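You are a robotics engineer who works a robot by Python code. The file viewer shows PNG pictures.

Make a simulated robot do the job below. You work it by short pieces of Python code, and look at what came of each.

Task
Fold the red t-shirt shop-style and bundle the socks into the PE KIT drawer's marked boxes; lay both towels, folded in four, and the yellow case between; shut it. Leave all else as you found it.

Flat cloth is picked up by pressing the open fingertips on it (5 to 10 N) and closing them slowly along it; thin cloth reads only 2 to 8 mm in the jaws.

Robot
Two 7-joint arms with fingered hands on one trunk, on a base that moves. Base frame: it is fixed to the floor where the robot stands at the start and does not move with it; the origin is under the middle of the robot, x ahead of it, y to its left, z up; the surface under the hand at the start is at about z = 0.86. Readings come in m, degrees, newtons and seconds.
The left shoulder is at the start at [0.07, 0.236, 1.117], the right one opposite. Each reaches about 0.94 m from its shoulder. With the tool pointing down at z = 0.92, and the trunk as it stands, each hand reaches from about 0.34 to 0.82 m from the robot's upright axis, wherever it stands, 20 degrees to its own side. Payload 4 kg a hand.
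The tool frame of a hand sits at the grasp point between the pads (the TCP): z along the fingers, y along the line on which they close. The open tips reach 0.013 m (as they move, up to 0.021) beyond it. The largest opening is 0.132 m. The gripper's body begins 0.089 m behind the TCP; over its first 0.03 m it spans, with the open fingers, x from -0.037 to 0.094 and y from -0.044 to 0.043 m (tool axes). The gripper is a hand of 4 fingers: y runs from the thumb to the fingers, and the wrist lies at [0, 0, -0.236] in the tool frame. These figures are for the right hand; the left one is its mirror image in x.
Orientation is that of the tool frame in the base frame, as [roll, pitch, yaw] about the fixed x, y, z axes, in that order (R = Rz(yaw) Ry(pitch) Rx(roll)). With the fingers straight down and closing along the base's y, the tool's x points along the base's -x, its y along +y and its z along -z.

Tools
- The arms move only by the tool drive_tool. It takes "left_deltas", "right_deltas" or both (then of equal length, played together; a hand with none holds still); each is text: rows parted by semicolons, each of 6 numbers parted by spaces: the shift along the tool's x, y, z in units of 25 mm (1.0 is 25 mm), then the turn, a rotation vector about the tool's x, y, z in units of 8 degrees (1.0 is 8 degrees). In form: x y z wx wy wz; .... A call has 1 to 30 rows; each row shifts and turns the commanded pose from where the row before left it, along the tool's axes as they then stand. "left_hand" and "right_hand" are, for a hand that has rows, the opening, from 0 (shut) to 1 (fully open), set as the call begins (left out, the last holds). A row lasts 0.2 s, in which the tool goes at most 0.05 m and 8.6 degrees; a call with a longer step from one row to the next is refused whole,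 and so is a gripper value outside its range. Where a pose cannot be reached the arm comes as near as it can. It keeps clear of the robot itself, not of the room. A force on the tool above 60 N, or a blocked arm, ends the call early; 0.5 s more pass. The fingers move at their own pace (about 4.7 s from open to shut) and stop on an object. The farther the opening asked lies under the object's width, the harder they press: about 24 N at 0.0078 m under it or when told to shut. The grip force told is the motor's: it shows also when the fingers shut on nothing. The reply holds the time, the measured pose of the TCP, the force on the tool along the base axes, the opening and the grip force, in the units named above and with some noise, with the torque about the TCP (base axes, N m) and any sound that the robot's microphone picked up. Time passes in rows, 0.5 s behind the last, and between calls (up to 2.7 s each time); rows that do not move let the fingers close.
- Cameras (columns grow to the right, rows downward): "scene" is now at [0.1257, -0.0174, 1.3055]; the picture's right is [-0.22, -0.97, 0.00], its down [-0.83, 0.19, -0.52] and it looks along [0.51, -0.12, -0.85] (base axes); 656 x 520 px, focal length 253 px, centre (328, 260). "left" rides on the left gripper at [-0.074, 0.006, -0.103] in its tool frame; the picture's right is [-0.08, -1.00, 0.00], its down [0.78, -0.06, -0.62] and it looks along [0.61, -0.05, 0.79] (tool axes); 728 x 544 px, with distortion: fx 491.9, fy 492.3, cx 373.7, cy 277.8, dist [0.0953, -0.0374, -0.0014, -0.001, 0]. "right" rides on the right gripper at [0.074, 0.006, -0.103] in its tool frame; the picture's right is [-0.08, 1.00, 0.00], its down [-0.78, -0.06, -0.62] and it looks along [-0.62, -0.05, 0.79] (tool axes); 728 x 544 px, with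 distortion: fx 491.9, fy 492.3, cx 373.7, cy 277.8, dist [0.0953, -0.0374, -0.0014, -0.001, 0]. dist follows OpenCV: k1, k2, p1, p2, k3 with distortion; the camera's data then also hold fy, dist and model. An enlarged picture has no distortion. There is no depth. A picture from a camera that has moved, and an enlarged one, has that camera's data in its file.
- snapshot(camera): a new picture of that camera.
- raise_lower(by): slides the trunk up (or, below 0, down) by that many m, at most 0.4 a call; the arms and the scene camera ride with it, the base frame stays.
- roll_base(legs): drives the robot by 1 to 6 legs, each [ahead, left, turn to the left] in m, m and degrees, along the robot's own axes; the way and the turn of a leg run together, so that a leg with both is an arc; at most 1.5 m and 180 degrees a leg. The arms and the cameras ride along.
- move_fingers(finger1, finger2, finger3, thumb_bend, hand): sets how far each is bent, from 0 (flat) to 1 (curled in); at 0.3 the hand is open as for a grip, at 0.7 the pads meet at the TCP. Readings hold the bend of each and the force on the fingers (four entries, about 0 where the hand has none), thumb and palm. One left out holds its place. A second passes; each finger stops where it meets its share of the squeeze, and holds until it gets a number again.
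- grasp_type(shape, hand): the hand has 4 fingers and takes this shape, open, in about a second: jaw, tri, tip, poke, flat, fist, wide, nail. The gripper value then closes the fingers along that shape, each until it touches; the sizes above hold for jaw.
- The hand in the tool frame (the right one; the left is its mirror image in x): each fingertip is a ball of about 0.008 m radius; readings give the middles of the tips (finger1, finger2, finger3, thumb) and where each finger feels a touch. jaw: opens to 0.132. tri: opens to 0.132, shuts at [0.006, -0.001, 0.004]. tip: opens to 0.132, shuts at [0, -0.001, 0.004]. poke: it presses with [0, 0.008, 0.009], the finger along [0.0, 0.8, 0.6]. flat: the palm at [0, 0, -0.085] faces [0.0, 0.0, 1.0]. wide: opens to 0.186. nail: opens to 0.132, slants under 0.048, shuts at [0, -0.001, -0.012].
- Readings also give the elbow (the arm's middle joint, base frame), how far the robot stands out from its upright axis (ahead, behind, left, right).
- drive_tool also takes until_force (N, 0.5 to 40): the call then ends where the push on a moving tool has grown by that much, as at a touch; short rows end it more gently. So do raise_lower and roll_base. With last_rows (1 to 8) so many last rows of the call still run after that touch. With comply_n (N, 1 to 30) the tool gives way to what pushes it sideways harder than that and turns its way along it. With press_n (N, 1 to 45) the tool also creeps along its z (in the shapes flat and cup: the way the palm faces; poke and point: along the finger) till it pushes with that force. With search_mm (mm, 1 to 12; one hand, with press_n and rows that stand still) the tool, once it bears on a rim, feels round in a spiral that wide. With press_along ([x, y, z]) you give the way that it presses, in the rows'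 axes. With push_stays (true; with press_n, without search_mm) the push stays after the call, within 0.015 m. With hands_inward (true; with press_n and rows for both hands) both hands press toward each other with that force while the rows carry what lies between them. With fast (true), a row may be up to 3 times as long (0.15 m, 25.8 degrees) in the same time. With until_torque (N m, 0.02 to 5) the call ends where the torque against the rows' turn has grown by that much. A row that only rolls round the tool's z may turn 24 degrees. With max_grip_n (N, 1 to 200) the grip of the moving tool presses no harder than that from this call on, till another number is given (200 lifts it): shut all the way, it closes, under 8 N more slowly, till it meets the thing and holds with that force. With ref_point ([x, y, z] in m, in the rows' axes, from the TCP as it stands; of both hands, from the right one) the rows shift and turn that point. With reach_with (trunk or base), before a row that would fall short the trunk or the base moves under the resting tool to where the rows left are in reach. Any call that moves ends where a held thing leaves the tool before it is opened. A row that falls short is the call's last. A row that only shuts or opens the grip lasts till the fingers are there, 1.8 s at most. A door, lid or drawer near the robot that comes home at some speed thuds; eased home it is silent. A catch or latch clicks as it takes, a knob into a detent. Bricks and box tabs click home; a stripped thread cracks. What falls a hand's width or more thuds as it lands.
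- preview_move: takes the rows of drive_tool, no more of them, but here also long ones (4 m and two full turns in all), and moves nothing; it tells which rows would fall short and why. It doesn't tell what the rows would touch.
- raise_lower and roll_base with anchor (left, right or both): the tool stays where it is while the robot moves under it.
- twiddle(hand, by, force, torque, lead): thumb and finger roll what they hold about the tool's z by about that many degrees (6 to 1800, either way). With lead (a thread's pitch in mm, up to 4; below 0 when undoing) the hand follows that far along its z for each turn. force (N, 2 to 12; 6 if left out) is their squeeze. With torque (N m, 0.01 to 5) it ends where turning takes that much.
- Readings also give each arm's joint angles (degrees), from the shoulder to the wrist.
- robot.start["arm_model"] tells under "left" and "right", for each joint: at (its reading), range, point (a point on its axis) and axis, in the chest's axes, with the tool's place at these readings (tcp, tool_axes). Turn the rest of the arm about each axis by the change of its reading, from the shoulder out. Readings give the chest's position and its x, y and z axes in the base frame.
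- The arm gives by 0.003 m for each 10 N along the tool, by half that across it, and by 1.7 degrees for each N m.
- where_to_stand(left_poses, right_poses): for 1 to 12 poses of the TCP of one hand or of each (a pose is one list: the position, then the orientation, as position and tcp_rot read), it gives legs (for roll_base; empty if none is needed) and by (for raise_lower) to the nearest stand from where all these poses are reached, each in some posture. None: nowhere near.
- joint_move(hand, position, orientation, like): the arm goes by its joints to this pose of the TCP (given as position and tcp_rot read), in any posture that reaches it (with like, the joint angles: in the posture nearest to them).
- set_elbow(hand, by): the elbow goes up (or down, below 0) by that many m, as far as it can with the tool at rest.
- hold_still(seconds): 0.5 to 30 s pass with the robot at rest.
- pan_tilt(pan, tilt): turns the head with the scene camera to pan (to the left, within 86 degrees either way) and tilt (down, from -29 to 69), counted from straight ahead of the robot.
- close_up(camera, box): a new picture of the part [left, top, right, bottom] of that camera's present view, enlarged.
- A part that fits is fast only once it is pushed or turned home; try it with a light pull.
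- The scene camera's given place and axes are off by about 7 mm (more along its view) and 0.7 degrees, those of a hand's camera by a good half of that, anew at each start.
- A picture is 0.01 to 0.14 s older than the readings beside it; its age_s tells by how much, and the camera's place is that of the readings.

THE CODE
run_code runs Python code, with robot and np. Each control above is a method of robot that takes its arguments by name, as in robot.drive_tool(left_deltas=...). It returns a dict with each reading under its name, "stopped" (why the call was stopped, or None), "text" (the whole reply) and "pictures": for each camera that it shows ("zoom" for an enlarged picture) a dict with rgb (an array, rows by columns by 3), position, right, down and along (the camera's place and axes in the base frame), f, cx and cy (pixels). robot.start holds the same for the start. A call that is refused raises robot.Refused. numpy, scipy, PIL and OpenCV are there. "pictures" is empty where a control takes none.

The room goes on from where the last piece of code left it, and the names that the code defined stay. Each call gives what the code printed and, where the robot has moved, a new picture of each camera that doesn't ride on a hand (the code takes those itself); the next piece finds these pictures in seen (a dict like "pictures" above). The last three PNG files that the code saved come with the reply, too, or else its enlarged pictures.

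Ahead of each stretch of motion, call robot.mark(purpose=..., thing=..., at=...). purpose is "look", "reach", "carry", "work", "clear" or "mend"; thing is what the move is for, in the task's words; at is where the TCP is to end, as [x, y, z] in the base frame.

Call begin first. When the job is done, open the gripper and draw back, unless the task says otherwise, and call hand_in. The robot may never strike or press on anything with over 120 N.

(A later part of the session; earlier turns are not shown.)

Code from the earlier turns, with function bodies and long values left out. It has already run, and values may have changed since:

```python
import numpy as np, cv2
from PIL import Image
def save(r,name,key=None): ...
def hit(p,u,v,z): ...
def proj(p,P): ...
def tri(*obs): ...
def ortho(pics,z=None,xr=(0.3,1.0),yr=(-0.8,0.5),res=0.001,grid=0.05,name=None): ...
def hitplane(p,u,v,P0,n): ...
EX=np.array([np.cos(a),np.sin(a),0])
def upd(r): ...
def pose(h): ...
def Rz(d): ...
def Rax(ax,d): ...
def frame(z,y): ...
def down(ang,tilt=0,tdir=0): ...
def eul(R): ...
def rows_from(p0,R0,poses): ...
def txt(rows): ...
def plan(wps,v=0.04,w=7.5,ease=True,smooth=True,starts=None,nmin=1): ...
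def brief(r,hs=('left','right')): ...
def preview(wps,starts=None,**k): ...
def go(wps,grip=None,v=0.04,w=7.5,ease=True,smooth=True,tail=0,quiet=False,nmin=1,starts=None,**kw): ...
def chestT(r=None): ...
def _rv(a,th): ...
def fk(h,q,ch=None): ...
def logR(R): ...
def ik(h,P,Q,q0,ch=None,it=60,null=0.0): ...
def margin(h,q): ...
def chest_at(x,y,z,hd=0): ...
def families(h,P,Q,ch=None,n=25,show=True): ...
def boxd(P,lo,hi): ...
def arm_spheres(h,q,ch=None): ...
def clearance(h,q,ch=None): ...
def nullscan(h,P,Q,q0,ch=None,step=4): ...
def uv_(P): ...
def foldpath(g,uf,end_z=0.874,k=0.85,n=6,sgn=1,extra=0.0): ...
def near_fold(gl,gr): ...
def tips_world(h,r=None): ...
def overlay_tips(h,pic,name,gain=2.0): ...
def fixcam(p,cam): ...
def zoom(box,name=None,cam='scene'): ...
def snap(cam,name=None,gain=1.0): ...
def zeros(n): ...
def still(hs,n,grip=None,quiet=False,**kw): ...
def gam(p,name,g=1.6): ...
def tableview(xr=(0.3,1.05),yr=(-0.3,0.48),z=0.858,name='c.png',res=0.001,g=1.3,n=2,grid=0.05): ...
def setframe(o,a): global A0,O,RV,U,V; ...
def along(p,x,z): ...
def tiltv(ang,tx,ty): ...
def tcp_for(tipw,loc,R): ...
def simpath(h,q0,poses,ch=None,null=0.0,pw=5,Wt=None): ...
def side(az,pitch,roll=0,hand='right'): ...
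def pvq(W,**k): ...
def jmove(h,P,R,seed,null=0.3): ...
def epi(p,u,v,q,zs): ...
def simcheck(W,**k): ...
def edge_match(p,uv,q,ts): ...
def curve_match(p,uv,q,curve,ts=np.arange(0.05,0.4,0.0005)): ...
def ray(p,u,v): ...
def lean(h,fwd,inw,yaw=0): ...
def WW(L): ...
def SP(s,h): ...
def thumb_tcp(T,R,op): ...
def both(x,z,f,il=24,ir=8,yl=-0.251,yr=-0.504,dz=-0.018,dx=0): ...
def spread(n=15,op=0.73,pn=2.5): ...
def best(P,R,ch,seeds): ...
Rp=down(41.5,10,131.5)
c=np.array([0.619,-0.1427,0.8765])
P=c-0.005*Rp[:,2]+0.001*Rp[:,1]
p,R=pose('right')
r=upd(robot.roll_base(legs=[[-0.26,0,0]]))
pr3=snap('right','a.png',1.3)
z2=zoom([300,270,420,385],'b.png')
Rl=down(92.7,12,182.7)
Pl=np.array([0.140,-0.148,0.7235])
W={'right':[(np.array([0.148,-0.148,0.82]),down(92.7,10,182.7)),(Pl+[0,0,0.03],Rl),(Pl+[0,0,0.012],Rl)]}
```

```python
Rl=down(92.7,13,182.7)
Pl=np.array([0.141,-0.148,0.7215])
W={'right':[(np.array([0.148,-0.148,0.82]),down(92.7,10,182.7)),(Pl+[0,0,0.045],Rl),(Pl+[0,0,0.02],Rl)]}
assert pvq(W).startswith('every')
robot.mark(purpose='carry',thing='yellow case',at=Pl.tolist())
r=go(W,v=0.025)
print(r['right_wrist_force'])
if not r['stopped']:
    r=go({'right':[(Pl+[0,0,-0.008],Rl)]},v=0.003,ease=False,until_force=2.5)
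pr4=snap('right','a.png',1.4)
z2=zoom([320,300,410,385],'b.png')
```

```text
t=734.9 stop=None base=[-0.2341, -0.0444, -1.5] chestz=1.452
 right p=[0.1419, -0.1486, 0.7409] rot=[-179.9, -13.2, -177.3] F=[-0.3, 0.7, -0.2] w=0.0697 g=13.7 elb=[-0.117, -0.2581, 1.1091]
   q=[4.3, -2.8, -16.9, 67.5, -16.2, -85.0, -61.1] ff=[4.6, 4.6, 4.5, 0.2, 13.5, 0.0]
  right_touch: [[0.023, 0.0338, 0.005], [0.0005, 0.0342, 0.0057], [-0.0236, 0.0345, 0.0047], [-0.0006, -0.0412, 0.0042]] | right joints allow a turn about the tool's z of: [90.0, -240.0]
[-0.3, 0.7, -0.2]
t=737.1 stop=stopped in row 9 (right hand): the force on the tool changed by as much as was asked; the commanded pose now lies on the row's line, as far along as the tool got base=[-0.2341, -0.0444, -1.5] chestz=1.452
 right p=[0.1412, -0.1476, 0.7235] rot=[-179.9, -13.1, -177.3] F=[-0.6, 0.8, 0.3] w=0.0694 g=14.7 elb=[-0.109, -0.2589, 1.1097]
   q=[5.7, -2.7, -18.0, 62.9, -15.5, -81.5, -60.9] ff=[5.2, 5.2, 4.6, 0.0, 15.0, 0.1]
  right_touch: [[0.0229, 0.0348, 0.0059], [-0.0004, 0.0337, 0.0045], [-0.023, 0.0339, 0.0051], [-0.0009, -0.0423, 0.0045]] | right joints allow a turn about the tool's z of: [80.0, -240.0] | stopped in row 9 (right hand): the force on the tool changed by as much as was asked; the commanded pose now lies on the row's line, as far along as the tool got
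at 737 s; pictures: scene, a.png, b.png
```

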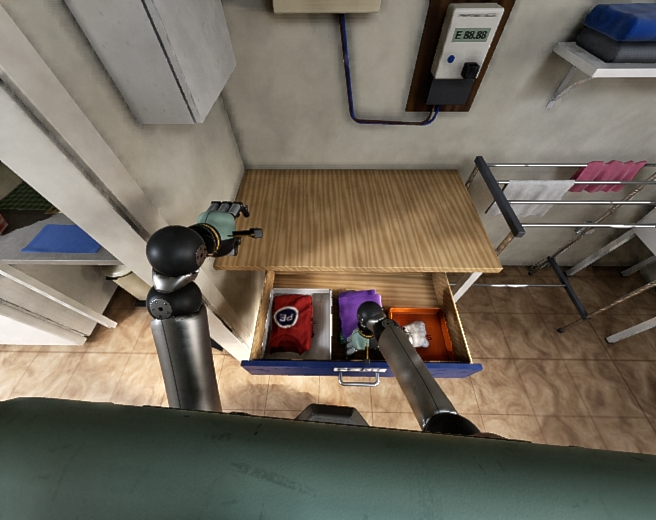

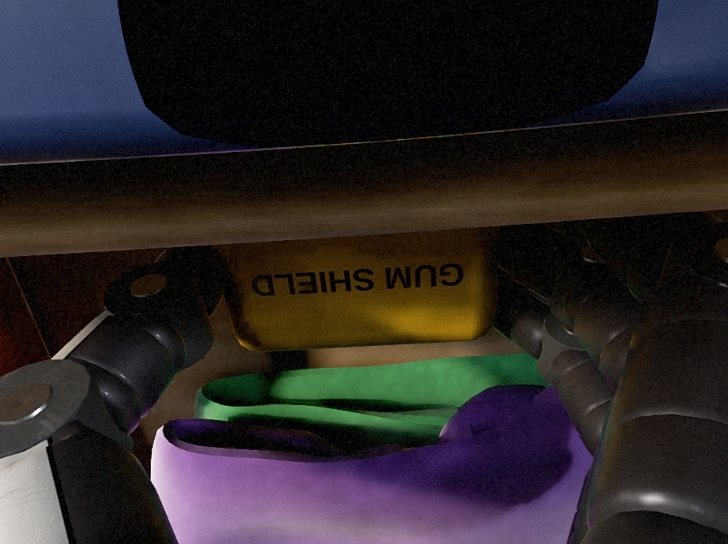

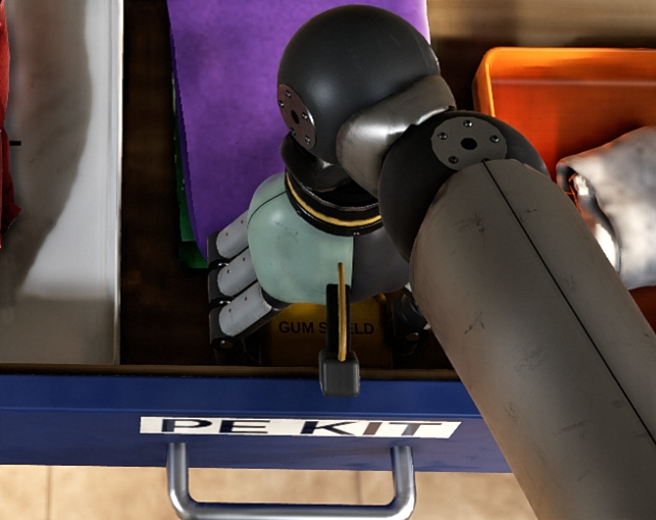

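```python
p,R=pose('right')
robot.mark(purpose='clear',thing='yellow case',at=[0.13,-0.16,0.87])
r=still(['right'],2,grip=0.66)
print(tips_world('right'))
# plan the way on to the drawer front
for t in (45,55):
    Rs=down(2.7,t,2.7)
    W={'right':[(p+[0,0,0.06],R),(np.array([0.135,-0.155,0.865]),down(88,4,182.7)),(np.array([0.06,-0.22,0.885]),down(45,20,2.7)),(np.array([0.02,-0.255,0.82]),down(10,t-8,2.7)),(np.array([0.03,-0.26,0.757]),Rs),(np.array([0.03,-0.26,0.757])+0.385*EX,Rs)]}
    simcheck(W)
```

```text
t=738.2 stop=None base=[-0.2341, -0.0444, -1.5] chestz=1.452
 right p=[0.1411, -0.1474, 0.7235] rot=[180.0, -13.1, -177.3] F=[-0.5, 0.9, 0.2] w=0.0868 g=0.0 elb=[-0.1089, -0.259, 1.111]
   q=[5.7, -2.7, -17.9, 62.9, -15.6, -81.5, -60.9] ff=[0.0, 0.0, 0.0, 0.0, 0.1, 0.0]
  left_mean force: [-0.7, 3.55, -0.73] | right_mean force: [-0.42, 0.8, 0.19] | right joints allow a turn about the tool's z of: [80.0, -240.0]
[[ 0.1156 -0.0962  0.7239]
 [ 0.1375 -0.0951  0.7183]
 [ 0.1601 -0.0939  0.7132]
 [ 0.1433 -0.2004  0.7195]]
right end q [ 18.   7. -28.  44.   4. -16.  24.] elbow [-0.04 -0.31  1.13] min margin 16 clear 0.404 rack
every row is in reach
right end q [ 18.   6. -31.  38.  11.  -2.  26.] elbow [-0.04 -0.3   1.13] min margin 16 clear 0.408 rack
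every row is in reach
at 738 s; pictures: scene
```

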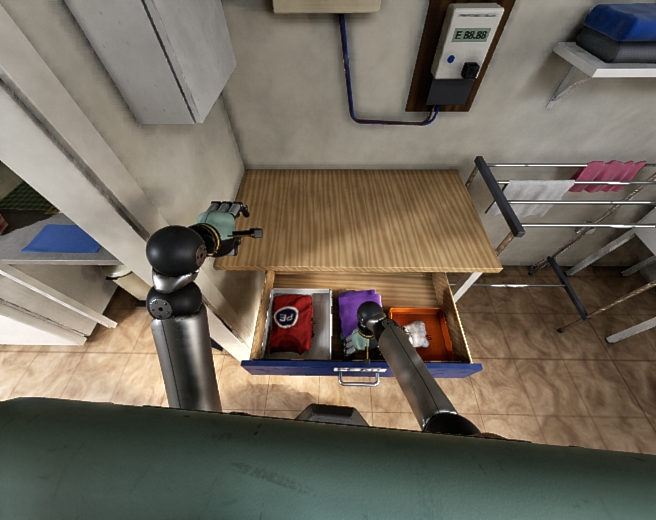

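```python
p,R=pose('right')
Rs=down(2.7,50,2.7)
W1={'right':[(p+[0,0,0.06],R),(np.array([0.135,-0.155,0.86]),down(90,6,182.7))]}
assert pvq(W1).startswith('every')
r=go(W1,v=0.03,quiet=True)
W2={'right':[(np.array([0.06,-0.225,0.885]),down(48,18,2.7)),(np.array([0.018,-0.265,0.825]),down(12,42,2.7)),(np.array([0.03,-0.27,0.757]),Rs)]}
simcheck(W2)
assert pvq(W2).startswith('every') and not r['stopped']
robot.mark(purpose='reach',thing='PE KIT drawer',at=[0.03,-0.27,0.757])
r=go(W2,grip={'right':0.0},v=0.025,max_grip_n=10)
z2=zoom([240,265,480,395],'a.png')
z3=zoom([325,280,405,375],'b.png')
pr5=snap('right','c.png',1.3)
```

```text
right end q [-39.  18. -24.  89.  21.   1.  16.] elbow [-0.37 -0.37  1.18] min margin 17 clear 0.519 frame
every row is in reach
t=743.5 stop=None base=[-0.2341, -0.0444, -1.5] chestz=1.452
 right p=[0.0305, -0.2703, 0.7571] rot=[129.6, 0.0, 92.8] F=[0.2, 1.0, 0.4] w=0.0000 g=1.6 elb=[-0.3671, -0.371, 1.177]
   q=[-39.7, 17.7, -23.4, 89.0, 20.2, 2.1, 15.3] ff=[0.0, 0.1, 0.1, 0.1, 0.0, 0.1]
  right joints allow a turn about the tool's z of: [150.0, -220.0]
at 743 s; pictures: scene, a.png, b.png, c.png
```

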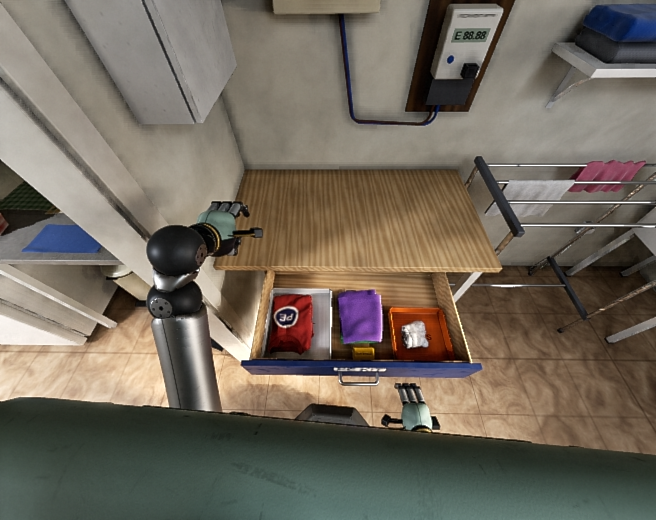

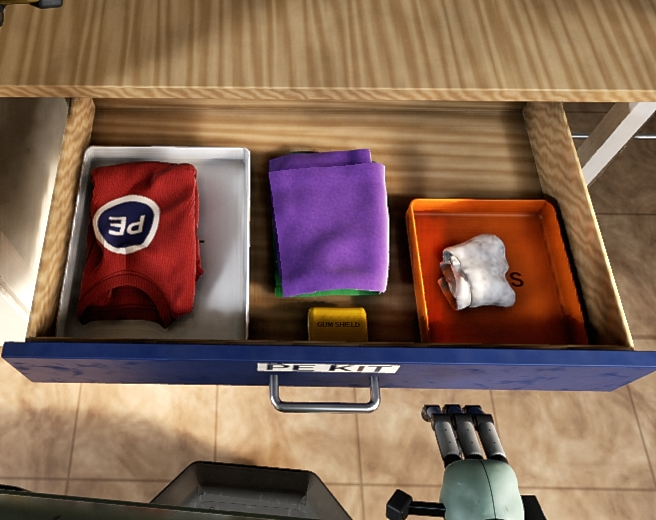

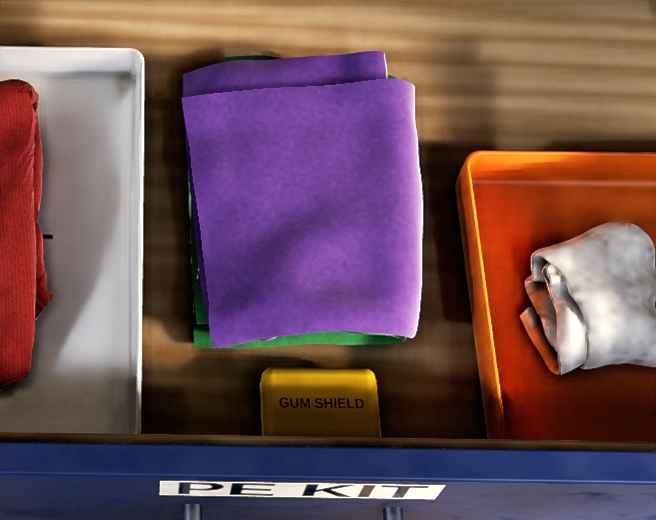

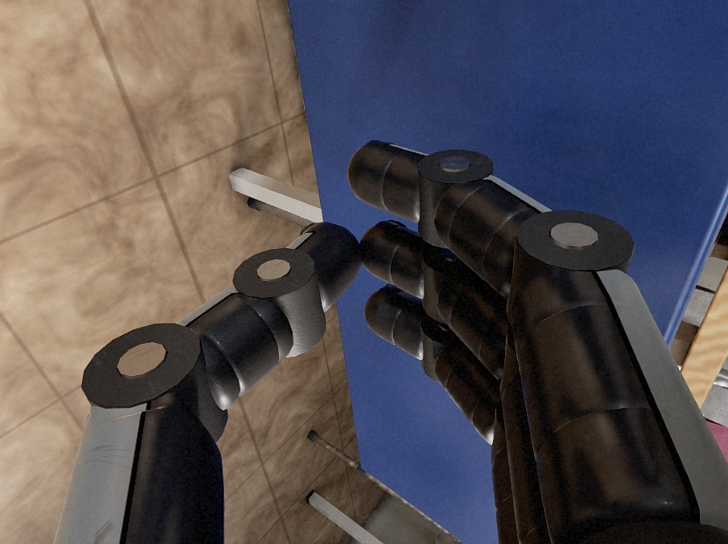

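```python
za=zoom([255,282,345,367],'a.png')
zb=zoom([380,298,465,368],'b.png')
Image.fromarray(robot.start['pictures']['scene']['rgb']).save('c.png')
for n,u,v,z in [('face top L',10,357,0.82),('face top R',650,364,0.82),('face top mid',460,362,0.82),('table edge',460,90,0.861)]:
    print(n,np.round(hit(z2,u,v,z),3))
```

```text
face top L [0.057 0.228 0.82 ]
face top R [ 0.093 -0.491  0.82 ]
face top mid [ 0.082 -0.278  0.82 ]
table edge [ 0.423 -0.309  0.861]
at 743 s; pictures: a.png, b.png, c.png
```

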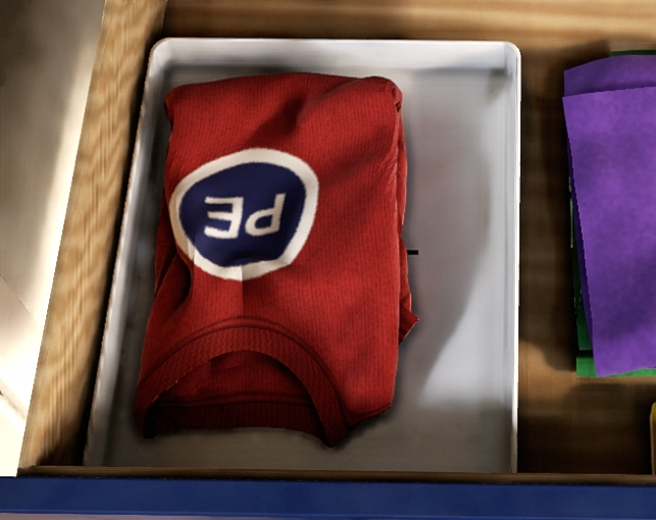

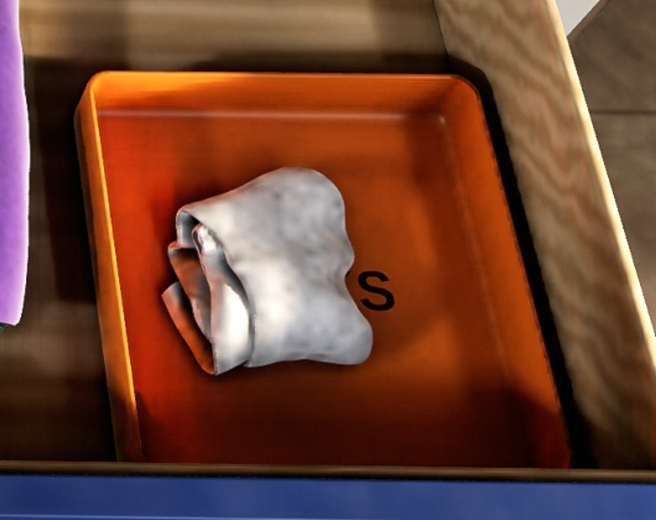

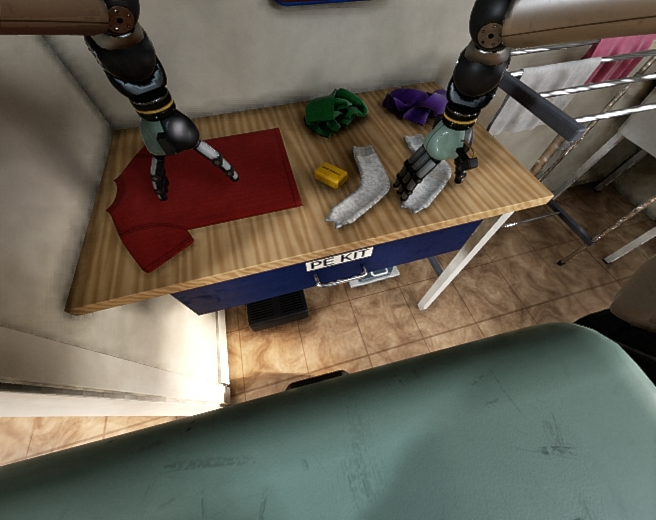

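```python
p,R=pose('right')
EXu=np.array(EX)/np.linalg.norm(EX)
ds=[0.005,0.008,0.008,0.006,0.005,0.005,0.008,0.012]+[0.016]*17+[0.012,0.008,0.004]
print(sum(ds),len(ds),p+sum(ds)*EXu)
rows=[np.r_[R.T@EXu*d/0.025,0,0,0] for d in ds]
tx='; '.join(' '.join('%.4f'%v for v in r_) for r_ in rows)
print(robot.preview_move(right_deltas=tx)['text'][:200])
robot.mark(purpose='work',thing='PE KIT drawer',at=(p+0.38*EXu).tolist())
r=upd(robot.drive_tool(right_deltas=tx));brief(r,['right'])
za=zoom([240,225,480,345],'a.png')
```

```text
0.353 28 [ 0.3831 -0.2537  0.7571]
every row is in reach
right fingertips at the last pose, as now bent (base frame): [[0.39, -0.231, 0.755], [0.391, -0.253, 0.756], [0.392, -0.277, 0.755], [0.379, -0.254, 0.745]]
t=749.5 stop=None base=[-0.2341, -0.0444, -1.5] chestz=1.452
 right p=[0.3816, -0.2542, 0.755] rot=[130.0, 0.0, 92.5] F=[-3.9, -0.1, 1.2] w=0.0000 g=2.9 elb=[-0.0911, -0.3118, 1.115]
   q=[9.0, 6.3, -20.6, 52.7, 6.0, -11.0, 15.8] ff=[0.0, 4.1, 0.0, 0.0, 0.0, 0.1]
  right_touch: [-, [-0.0006, 0.0274, -0.0023], -, -] | right joints allow a turn about the tool's z of: [90.0, -300.0]
at 749 s; pictures: scene, a.png
```

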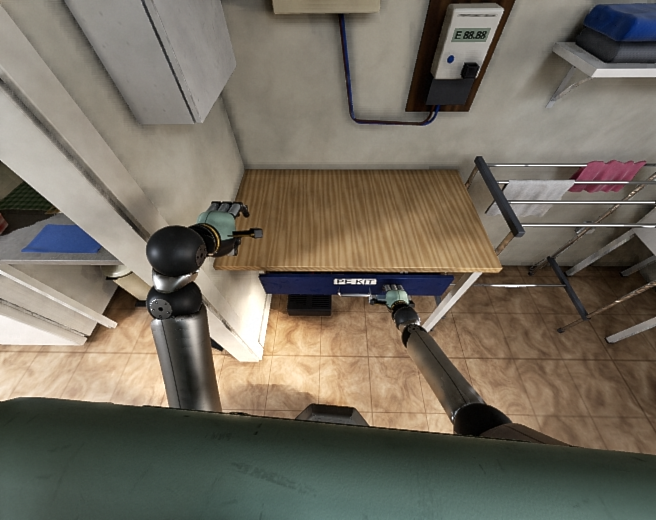

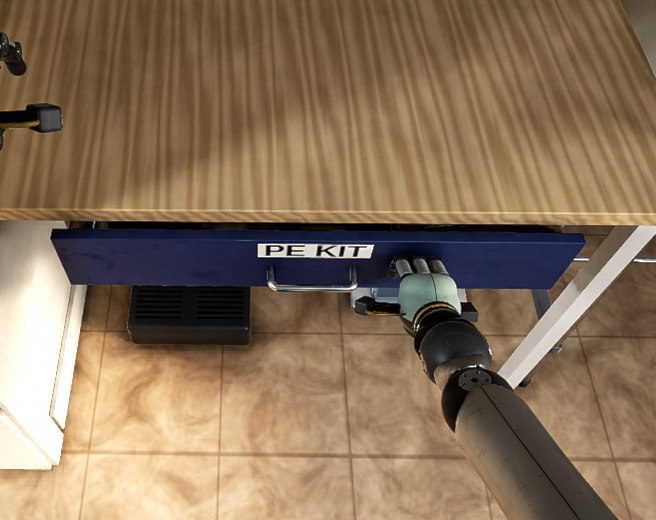

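```python
p,R=pose('right')
r=go({'right':[(p+0.045*EXu,R)]},v=0.003,ease=False,until_force=8)
za=zoom([240,225,480,345],'a.png')
zh=zoom([325,265,395,305],'b.png')
S=snap('scene')
print('expected shut handle px',proj(zh,[[0.386,-0.119,0.751]]))
```

```text
t=752.8 stop=stopped in row 14 (right hand): the force on the tool changed by as much as was asked; the commanded pose now lies on the row's line, as far along as the tool got base=[-0.234, -0.0444, -1.5] chestz=1.452
 right p=[0.4121, -0.2526, 0.7532] rot=[130.0, 0.0, 92.6] F=[-3.4, 0.8, -0.7] w=0.0000 g=2.9 elb=[-0.0519, -0.3021, 1.126]
   q=[15.5, 4.4, -20.4, 43.4, 5.0, -8.3, 15.8] ff=[0.0, 3.6, 0.0, 0.0, 0.0, 0.0]
  right_touch: [-, [0.0001, 0.0259, -0.0035], -, -] | right joints allow a turn about the tool's z of: [90.0, -310.0] | heard: thud | stopped in row 14 (right hand): the force on the tool changed by as much as was asked; the commanded pose now lies on the row's line, as far along as the tool got
expected shut handle px [[277.2501 291.8526]]
at 753 s; pictures: scene, a.png, b.png
```

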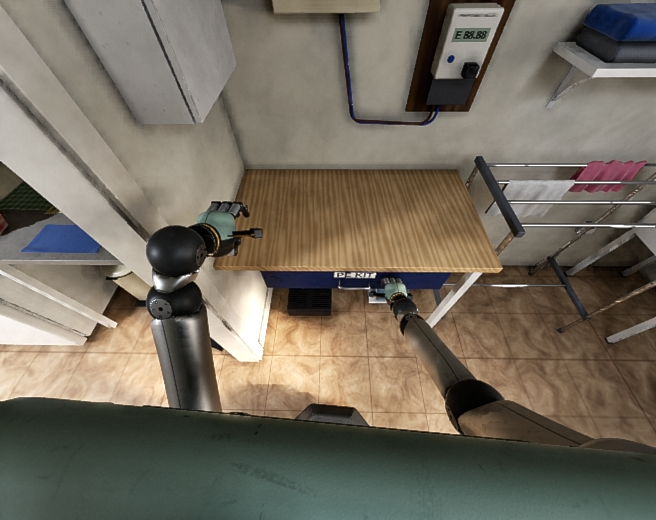

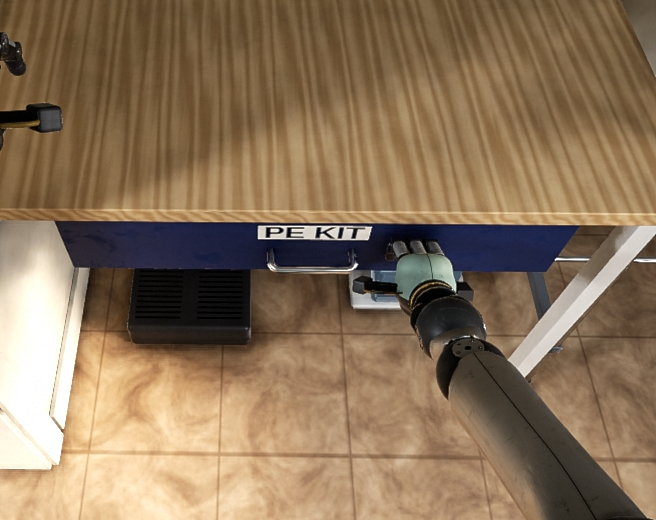

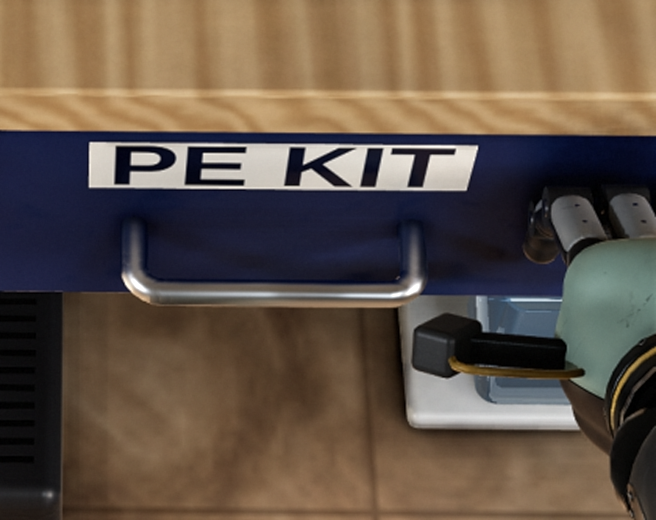

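```python
p,R=pose('right');pl,Rl_=pose('left')
W={'right':[(p-0.06*EXu,R),(np.array([0.24,-0.30,0.80]),down(2.7,55,2.7))],'left':[(pl,Rl_),(pl,Rl_)]}
print(pvq(W))
assert pvq(W).startswith('every')
robot.mark(purpose='clear',thing='PE KIT drawer',at=[0.24,-0.30,0.80])
r=go({'right':[(p-0.04*EXu,R)]},v=0.02,ease=False,quiet=True)
r=go({'right':W['right'][1:],'left':W['left'][1:]},grip={'right':0.8,'left':0.8},v=0.012)
zh=zoom([325,265,395,305],'b.png')
print('expected shut handle px',proj(zh,[[0.386,-0.119,0.751]]))
za=zoom([230,240,520,400],'a.png')
pr6=snap('right','c.png',1.5)
```

```text
every row is in reach
t=757.6 stop=None base=[-0.2341, -0.0444, -1.5] chestz=1.452
 right p=[0.2394, -0.3, 0.7989] rot=[125.0, -0.3, 92.9] F=[0.6, 1.3, 0.2] w=0.1056 g=0.1 elb=[-0.2539, -0.3721, 1.125]
   q=[-18.6, 16.7, -16.8, 85.2, 8.0, -9.8, 16.7] ff=[0.0, 0.0, 0.0, 0.1, 0.1, 0.1]
 left p=[0.2976, 0.1911, 1.1994] rot=[128.1, -0.2, 90.8] F=[-0.7, 2.9, -0.5] w=0.1061 g=0.1 elb=[-0.152, 0.1528, 1.1058]
   q=[-3.6, -6.6, 8.4, 141.8, -16.7, -85.5, 7.8] ff=[0.1, 0.1, 0.0, 0.1, 0.1, 0.0]
  left joints allow a turn about the tool's z of: [40.0, -180.0] | right joints allow a turn about the tool's z of: [120.0, -260.0]
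expected shut handle px [[276.7101 291.214 ]]
at 758 s; pictures: scene, b.png, a.png, c.png
```

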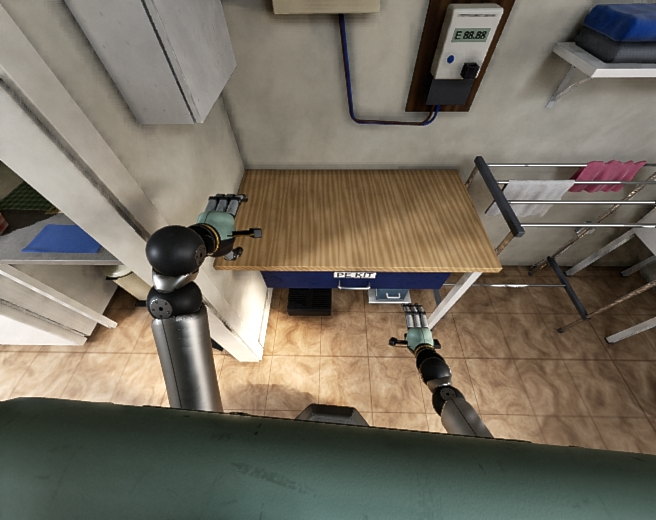

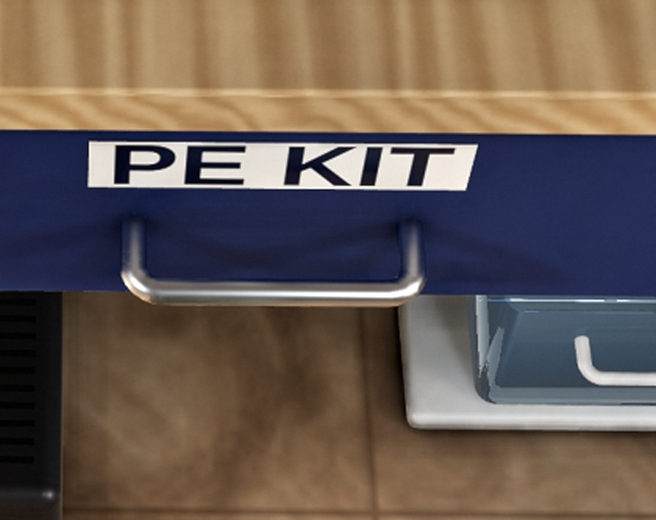

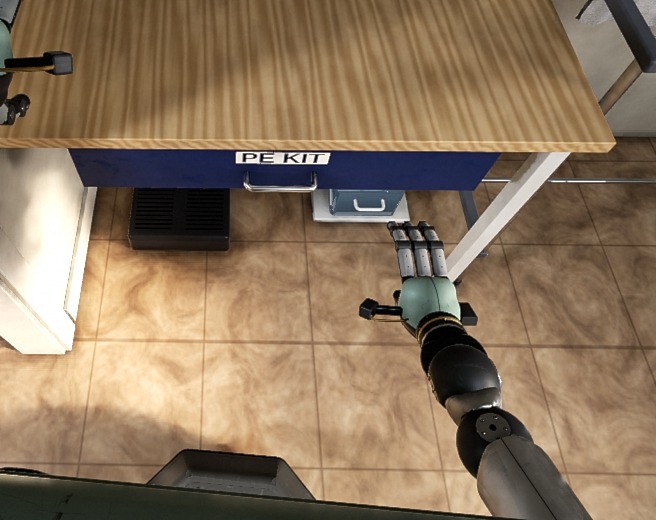

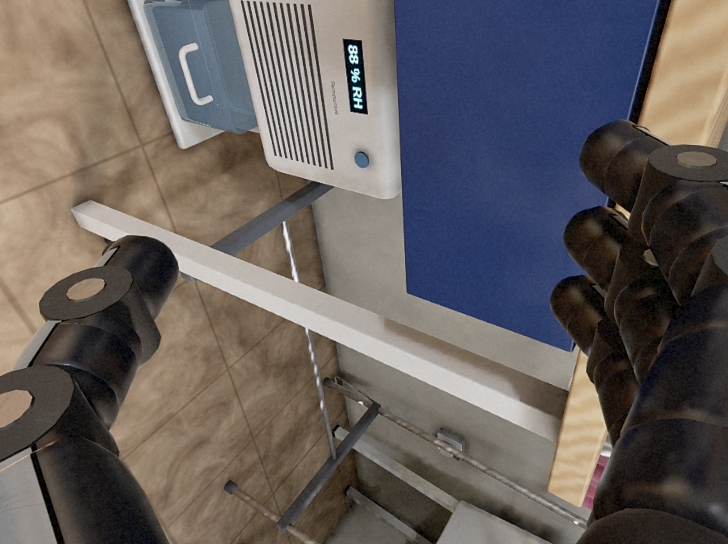

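Request:
hand_in()

```text
Handed in.
```

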